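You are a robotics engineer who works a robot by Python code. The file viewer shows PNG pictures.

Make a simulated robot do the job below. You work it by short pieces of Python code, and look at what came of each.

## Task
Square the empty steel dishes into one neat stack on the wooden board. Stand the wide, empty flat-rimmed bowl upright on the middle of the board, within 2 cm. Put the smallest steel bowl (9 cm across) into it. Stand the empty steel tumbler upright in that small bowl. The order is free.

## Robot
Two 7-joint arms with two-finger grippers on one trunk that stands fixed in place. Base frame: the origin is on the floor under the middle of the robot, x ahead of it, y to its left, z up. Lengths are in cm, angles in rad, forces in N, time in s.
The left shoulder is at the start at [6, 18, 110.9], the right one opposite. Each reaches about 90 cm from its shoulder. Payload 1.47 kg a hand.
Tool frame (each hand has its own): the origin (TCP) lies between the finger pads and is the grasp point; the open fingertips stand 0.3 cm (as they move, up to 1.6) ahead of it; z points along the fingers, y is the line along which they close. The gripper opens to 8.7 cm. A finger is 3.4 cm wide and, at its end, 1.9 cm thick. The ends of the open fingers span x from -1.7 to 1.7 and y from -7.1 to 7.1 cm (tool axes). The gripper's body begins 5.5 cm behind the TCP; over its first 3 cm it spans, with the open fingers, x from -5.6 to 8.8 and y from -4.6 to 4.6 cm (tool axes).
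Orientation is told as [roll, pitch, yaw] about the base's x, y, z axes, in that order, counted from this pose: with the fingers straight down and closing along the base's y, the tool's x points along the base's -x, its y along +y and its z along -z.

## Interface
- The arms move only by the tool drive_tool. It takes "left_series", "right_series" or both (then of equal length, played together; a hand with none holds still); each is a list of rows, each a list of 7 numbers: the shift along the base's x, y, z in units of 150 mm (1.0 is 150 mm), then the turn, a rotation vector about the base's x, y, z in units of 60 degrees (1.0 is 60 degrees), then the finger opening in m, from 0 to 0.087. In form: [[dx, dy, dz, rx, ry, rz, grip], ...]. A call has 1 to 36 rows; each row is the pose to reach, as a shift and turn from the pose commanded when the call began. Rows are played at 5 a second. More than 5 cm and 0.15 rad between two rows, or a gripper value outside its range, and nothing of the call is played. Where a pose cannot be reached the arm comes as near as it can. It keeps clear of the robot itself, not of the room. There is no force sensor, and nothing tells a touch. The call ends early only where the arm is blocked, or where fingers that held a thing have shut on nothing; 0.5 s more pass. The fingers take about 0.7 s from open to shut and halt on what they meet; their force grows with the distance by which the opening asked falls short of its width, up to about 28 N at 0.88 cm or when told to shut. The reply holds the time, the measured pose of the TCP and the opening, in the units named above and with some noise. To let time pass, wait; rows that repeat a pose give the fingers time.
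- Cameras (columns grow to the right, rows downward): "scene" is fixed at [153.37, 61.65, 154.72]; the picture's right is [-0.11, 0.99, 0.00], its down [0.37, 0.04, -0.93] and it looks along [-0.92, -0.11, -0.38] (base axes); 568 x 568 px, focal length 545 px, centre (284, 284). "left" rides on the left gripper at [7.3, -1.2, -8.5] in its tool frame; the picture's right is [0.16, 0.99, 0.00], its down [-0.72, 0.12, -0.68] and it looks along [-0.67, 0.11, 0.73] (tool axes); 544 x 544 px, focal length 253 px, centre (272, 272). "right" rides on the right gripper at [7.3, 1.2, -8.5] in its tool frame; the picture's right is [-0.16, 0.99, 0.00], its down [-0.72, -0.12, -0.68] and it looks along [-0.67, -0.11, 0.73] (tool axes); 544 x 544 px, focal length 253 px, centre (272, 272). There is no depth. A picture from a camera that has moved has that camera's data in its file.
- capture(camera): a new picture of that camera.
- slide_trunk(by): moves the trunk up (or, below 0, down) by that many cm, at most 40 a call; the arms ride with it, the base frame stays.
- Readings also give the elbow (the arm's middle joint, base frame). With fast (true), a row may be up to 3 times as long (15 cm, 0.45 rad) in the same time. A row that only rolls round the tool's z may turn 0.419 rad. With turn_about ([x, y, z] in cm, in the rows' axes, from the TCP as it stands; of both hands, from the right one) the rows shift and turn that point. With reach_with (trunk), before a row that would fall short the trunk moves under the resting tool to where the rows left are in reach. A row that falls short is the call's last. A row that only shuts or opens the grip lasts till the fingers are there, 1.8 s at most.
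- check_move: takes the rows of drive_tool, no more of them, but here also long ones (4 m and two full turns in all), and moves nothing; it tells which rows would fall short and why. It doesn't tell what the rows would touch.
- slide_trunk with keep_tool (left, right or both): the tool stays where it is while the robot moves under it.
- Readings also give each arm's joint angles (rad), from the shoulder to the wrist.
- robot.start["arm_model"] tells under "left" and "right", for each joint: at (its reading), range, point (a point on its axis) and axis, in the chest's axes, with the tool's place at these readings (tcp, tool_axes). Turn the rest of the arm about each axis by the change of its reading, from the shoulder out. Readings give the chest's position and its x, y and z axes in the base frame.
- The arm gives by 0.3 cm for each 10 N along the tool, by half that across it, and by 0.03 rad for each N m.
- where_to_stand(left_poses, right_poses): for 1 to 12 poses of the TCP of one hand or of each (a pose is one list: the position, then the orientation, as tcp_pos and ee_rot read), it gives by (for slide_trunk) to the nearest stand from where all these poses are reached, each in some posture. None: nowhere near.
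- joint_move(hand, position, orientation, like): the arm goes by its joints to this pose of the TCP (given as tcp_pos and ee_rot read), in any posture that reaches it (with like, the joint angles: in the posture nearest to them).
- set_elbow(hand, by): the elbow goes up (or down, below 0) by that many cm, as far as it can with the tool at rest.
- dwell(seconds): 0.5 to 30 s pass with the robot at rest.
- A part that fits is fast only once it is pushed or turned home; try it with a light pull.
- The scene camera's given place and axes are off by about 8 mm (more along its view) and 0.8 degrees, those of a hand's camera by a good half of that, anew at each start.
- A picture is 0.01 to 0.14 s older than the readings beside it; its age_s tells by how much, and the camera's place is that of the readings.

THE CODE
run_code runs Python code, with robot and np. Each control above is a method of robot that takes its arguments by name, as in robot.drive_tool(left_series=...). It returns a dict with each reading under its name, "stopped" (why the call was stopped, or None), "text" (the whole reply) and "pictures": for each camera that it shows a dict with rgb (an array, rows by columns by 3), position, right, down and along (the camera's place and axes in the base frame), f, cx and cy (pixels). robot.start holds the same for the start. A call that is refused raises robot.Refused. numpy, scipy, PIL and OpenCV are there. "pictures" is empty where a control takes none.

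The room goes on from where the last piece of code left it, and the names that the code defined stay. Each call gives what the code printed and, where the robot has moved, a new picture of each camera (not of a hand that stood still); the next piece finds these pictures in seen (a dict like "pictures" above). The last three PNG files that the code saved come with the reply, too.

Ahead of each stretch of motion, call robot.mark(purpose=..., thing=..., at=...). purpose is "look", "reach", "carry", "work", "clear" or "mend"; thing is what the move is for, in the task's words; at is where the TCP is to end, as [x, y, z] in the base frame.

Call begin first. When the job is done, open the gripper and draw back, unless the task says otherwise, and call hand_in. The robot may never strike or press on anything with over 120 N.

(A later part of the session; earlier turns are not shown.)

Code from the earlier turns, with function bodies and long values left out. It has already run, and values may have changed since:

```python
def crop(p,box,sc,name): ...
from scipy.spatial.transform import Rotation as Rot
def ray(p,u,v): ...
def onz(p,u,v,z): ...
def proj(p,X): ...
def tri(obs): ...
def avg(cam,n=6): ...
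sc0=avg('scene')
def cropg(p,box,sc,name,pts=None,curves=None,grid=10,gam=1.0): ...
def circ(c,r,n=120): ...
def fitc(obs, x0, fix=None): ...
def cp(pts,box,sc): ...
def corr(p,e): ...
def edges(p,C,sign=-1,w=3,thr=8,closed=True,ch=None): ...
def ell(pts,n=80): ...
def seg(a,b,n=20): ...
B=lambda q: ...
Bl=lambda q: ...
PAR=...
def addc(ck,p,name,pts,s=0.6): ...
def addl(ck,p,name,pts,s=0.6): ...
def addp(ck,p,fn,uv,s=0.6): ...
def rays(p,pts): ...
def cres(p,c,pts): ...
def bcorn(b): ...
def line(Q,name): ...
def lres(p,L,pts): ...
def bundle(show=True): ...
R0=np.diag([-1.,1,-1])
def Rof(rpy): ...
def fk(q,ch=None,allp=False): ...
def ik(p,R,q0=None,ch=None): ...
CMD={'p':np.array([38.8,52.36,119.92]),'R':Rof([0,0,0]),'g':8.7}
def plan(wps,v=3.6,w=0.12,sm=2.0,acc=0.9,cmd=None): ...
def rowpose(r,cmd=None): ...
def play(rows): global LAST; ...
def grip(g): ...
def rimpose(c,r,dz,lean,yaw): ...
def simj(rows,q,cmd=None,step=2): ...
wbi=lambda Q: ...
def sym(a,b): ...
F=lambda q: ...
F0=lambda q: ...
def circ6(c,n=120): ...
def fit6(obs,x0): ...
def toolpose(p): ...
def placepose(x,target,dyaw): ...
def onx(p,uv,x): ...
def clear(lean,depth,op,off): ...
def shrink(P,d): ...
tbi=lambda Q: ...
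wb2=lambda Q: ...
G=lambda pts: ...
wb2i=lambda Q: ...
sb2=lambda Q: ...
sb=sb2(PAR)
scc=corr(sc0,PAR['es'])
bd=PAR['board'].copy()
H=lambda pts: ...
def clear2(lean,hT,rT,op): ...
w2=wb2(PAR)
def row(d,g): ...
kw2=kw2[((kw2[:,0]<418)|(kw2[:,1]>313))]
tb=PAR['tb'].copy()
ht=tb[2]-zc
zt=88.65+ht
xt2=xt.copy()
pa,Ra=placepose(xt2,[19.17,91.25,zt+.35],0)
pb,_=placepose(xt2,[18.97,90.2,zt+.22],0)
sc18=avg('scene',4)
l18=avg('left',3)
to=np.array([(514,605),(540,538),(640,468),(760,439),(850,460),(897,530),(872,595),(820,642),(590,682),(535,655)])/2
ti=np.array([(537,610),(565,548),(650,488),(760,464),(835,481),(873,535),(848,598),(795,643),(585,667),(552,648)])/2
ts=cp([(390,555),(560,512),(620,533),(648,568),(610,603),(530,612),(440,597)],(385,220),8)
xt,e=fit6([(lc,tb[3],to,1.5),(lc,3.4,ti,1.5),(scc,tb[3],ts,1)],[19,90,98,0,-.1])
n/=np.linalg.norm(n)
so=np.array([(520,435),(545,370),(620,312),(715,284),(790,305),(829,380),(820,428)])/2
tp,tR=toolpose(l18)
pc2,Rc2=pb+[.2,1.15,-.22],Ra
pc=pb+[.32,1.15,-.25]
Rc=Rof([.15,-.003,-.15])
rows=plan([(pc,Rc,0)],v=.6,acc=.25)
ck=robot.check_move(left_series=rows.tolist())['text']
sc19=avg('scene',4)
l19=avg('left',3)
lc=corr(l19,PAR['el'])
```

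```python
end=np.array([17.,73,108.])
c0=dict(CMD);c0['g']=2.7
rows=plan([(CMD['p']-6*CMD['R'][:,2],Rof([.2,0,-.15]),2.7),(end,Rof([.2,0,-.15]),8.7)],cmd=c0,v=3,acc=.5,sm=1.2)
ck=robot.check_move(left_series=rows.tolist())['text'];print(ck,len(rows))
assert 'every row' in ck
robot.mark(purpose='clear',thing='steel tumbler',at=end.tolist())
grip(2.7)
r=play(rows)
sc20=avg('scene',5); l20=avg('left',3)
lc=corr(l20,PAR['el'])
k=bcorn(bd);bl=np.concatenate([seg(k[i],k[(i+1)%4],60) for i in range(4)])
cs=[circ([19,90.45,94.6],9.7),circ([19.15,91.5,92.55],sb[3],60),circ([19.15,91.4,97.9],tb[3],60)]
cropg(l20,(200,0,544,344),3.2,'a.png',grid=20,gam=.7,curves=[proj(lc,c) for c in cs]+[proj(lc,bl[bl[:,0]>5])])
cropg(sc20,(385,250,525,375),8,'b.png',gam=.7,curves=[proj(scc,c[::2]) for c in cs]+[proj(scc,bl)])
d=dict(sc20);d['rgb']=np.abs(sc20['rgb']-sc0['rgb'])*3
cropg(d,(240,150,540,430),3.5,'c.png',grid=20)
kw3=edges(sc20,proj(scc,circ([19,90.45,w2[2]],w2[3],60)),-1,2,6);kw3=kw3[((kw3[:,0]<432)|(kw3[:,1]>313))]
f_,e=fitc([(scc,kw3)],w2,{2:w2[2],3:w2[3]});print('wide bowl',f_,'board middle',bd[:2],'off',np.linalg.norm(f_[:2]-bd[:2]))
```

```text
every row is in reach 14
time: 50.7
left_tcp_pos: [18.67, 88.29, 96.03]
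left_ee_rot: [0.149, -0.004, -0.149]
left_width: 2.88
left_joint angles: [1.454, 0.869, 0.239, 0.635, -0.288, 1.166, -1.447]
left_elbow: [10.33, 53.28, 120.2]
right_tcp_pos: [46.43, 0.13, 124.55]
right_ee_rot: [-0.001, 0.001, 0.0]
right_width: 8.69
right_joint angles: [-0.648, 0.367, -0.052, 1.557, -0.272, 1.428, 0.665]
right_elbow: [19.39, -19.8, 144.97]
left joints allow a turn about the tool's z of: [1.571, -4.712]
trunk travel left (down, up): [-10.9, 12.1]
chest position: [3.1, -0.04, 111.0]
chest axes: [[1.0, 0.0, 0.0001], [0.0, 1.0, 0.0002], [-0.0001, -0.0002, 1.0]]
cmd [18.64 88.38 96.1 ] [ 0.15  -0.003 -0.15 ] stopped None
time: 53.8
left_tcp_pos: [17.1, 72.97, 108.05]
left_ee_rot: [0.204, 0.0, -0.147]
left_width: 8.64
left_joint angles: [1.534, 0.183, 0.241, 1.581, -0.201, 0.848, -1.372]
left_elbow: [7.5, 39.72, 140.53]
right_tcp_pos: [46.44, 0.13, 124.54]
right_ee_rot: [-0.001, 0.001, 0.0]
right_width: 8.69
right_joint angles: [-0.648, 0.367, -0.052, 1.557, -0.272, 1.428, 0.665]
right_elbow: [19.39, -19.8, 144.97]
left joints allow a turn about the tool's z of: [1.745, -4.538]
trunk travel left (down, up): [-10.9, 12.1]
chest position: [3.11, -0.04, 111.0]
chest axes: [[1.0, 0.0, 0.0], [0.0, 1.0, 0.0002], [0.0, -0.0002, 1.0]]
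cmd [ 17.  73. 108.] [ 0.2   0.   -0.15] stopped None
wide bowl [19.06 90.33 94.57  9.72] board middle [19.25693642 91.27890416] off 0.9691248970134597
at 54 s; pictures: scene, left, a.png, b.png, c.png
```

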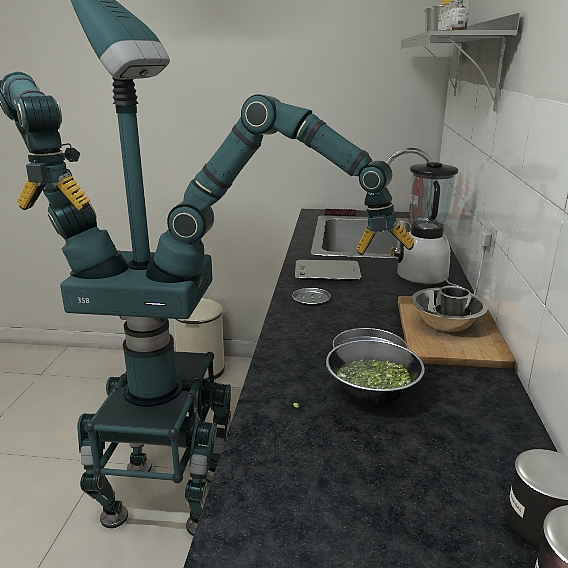

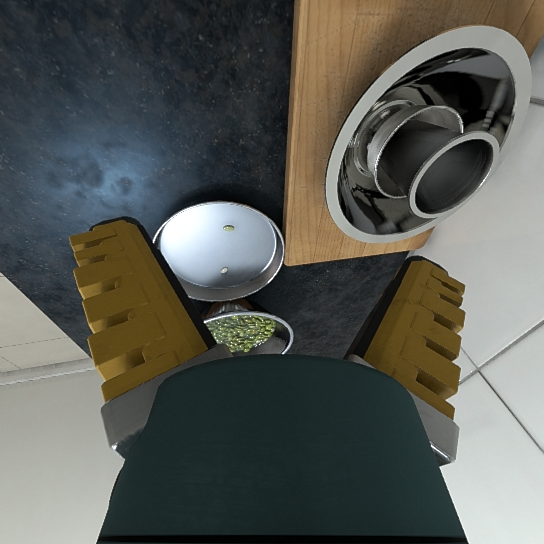

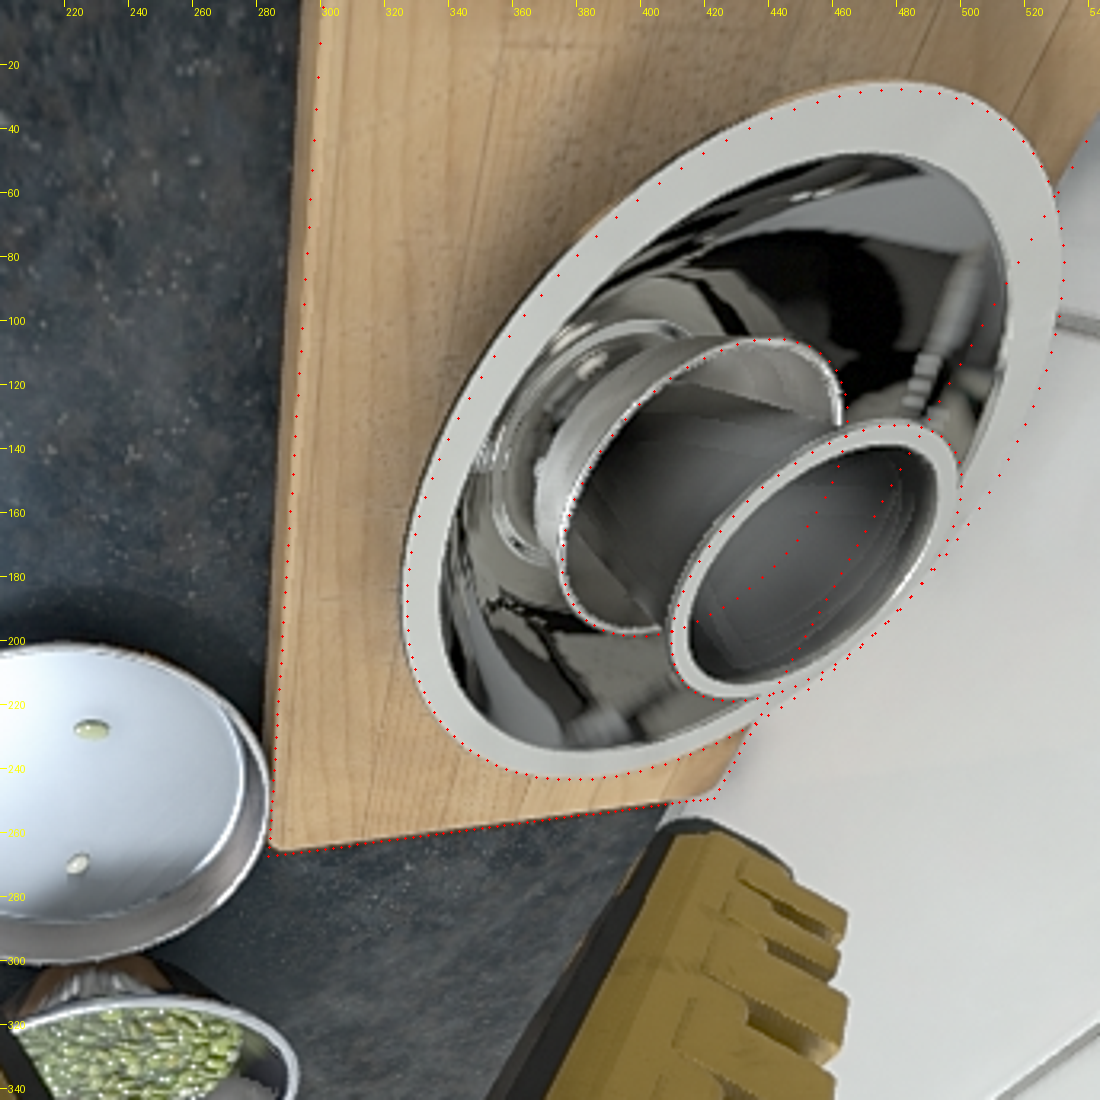

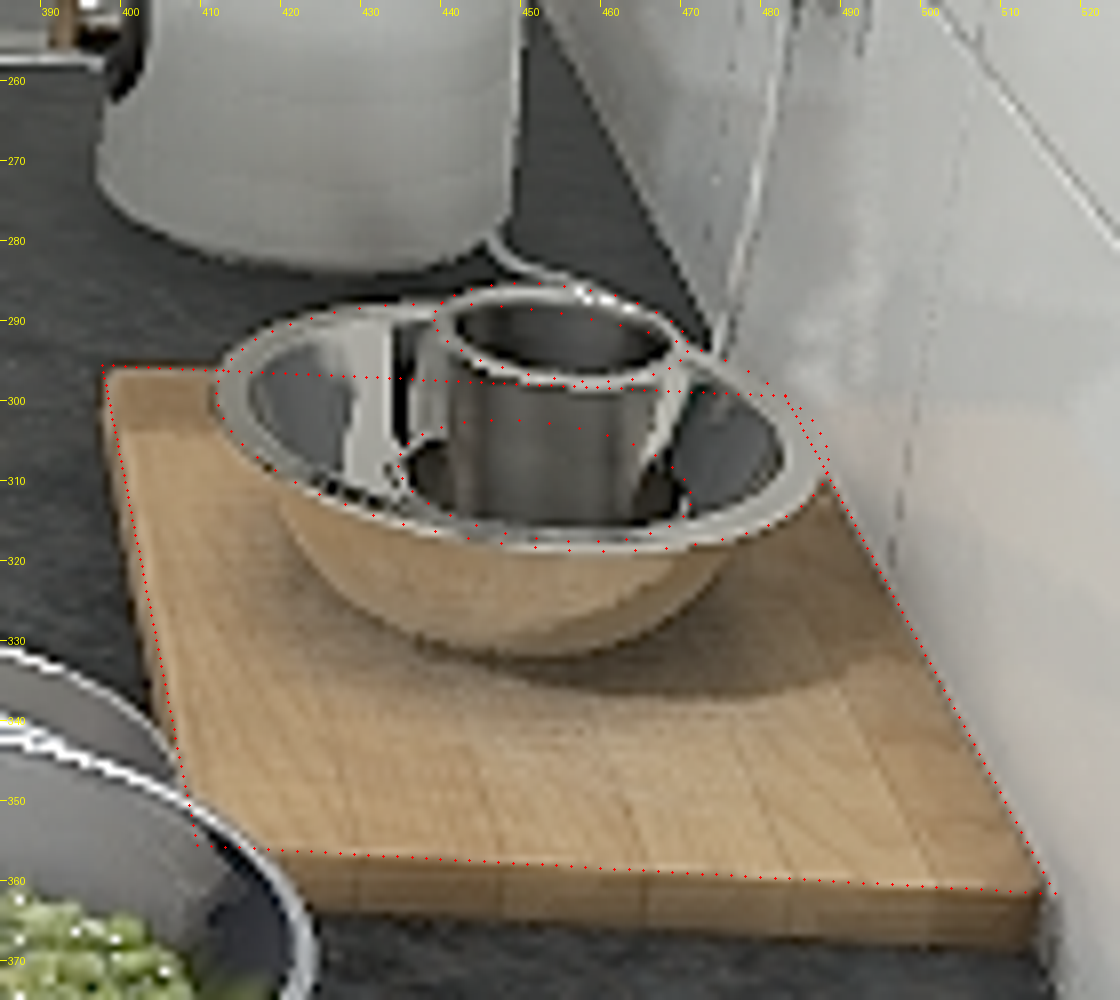

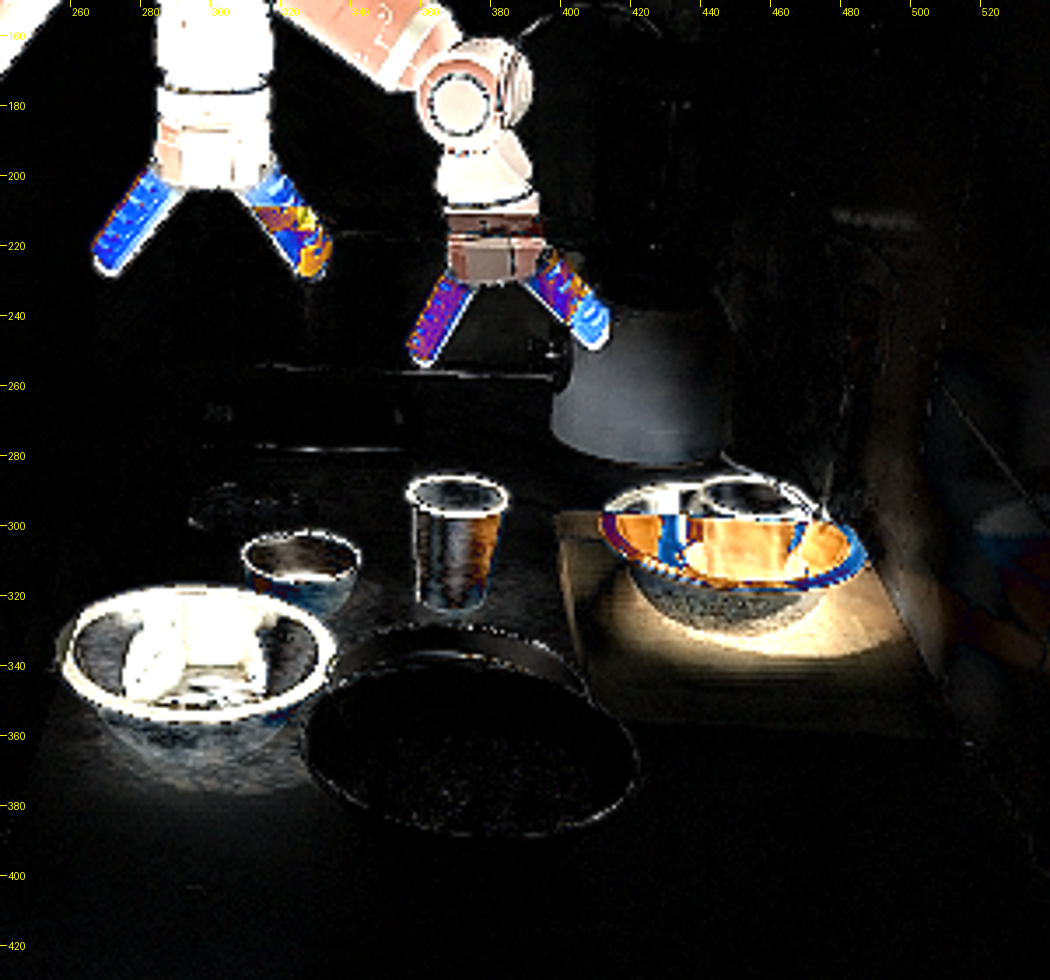

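Request:
hand_in()

```text
Handed in.
```

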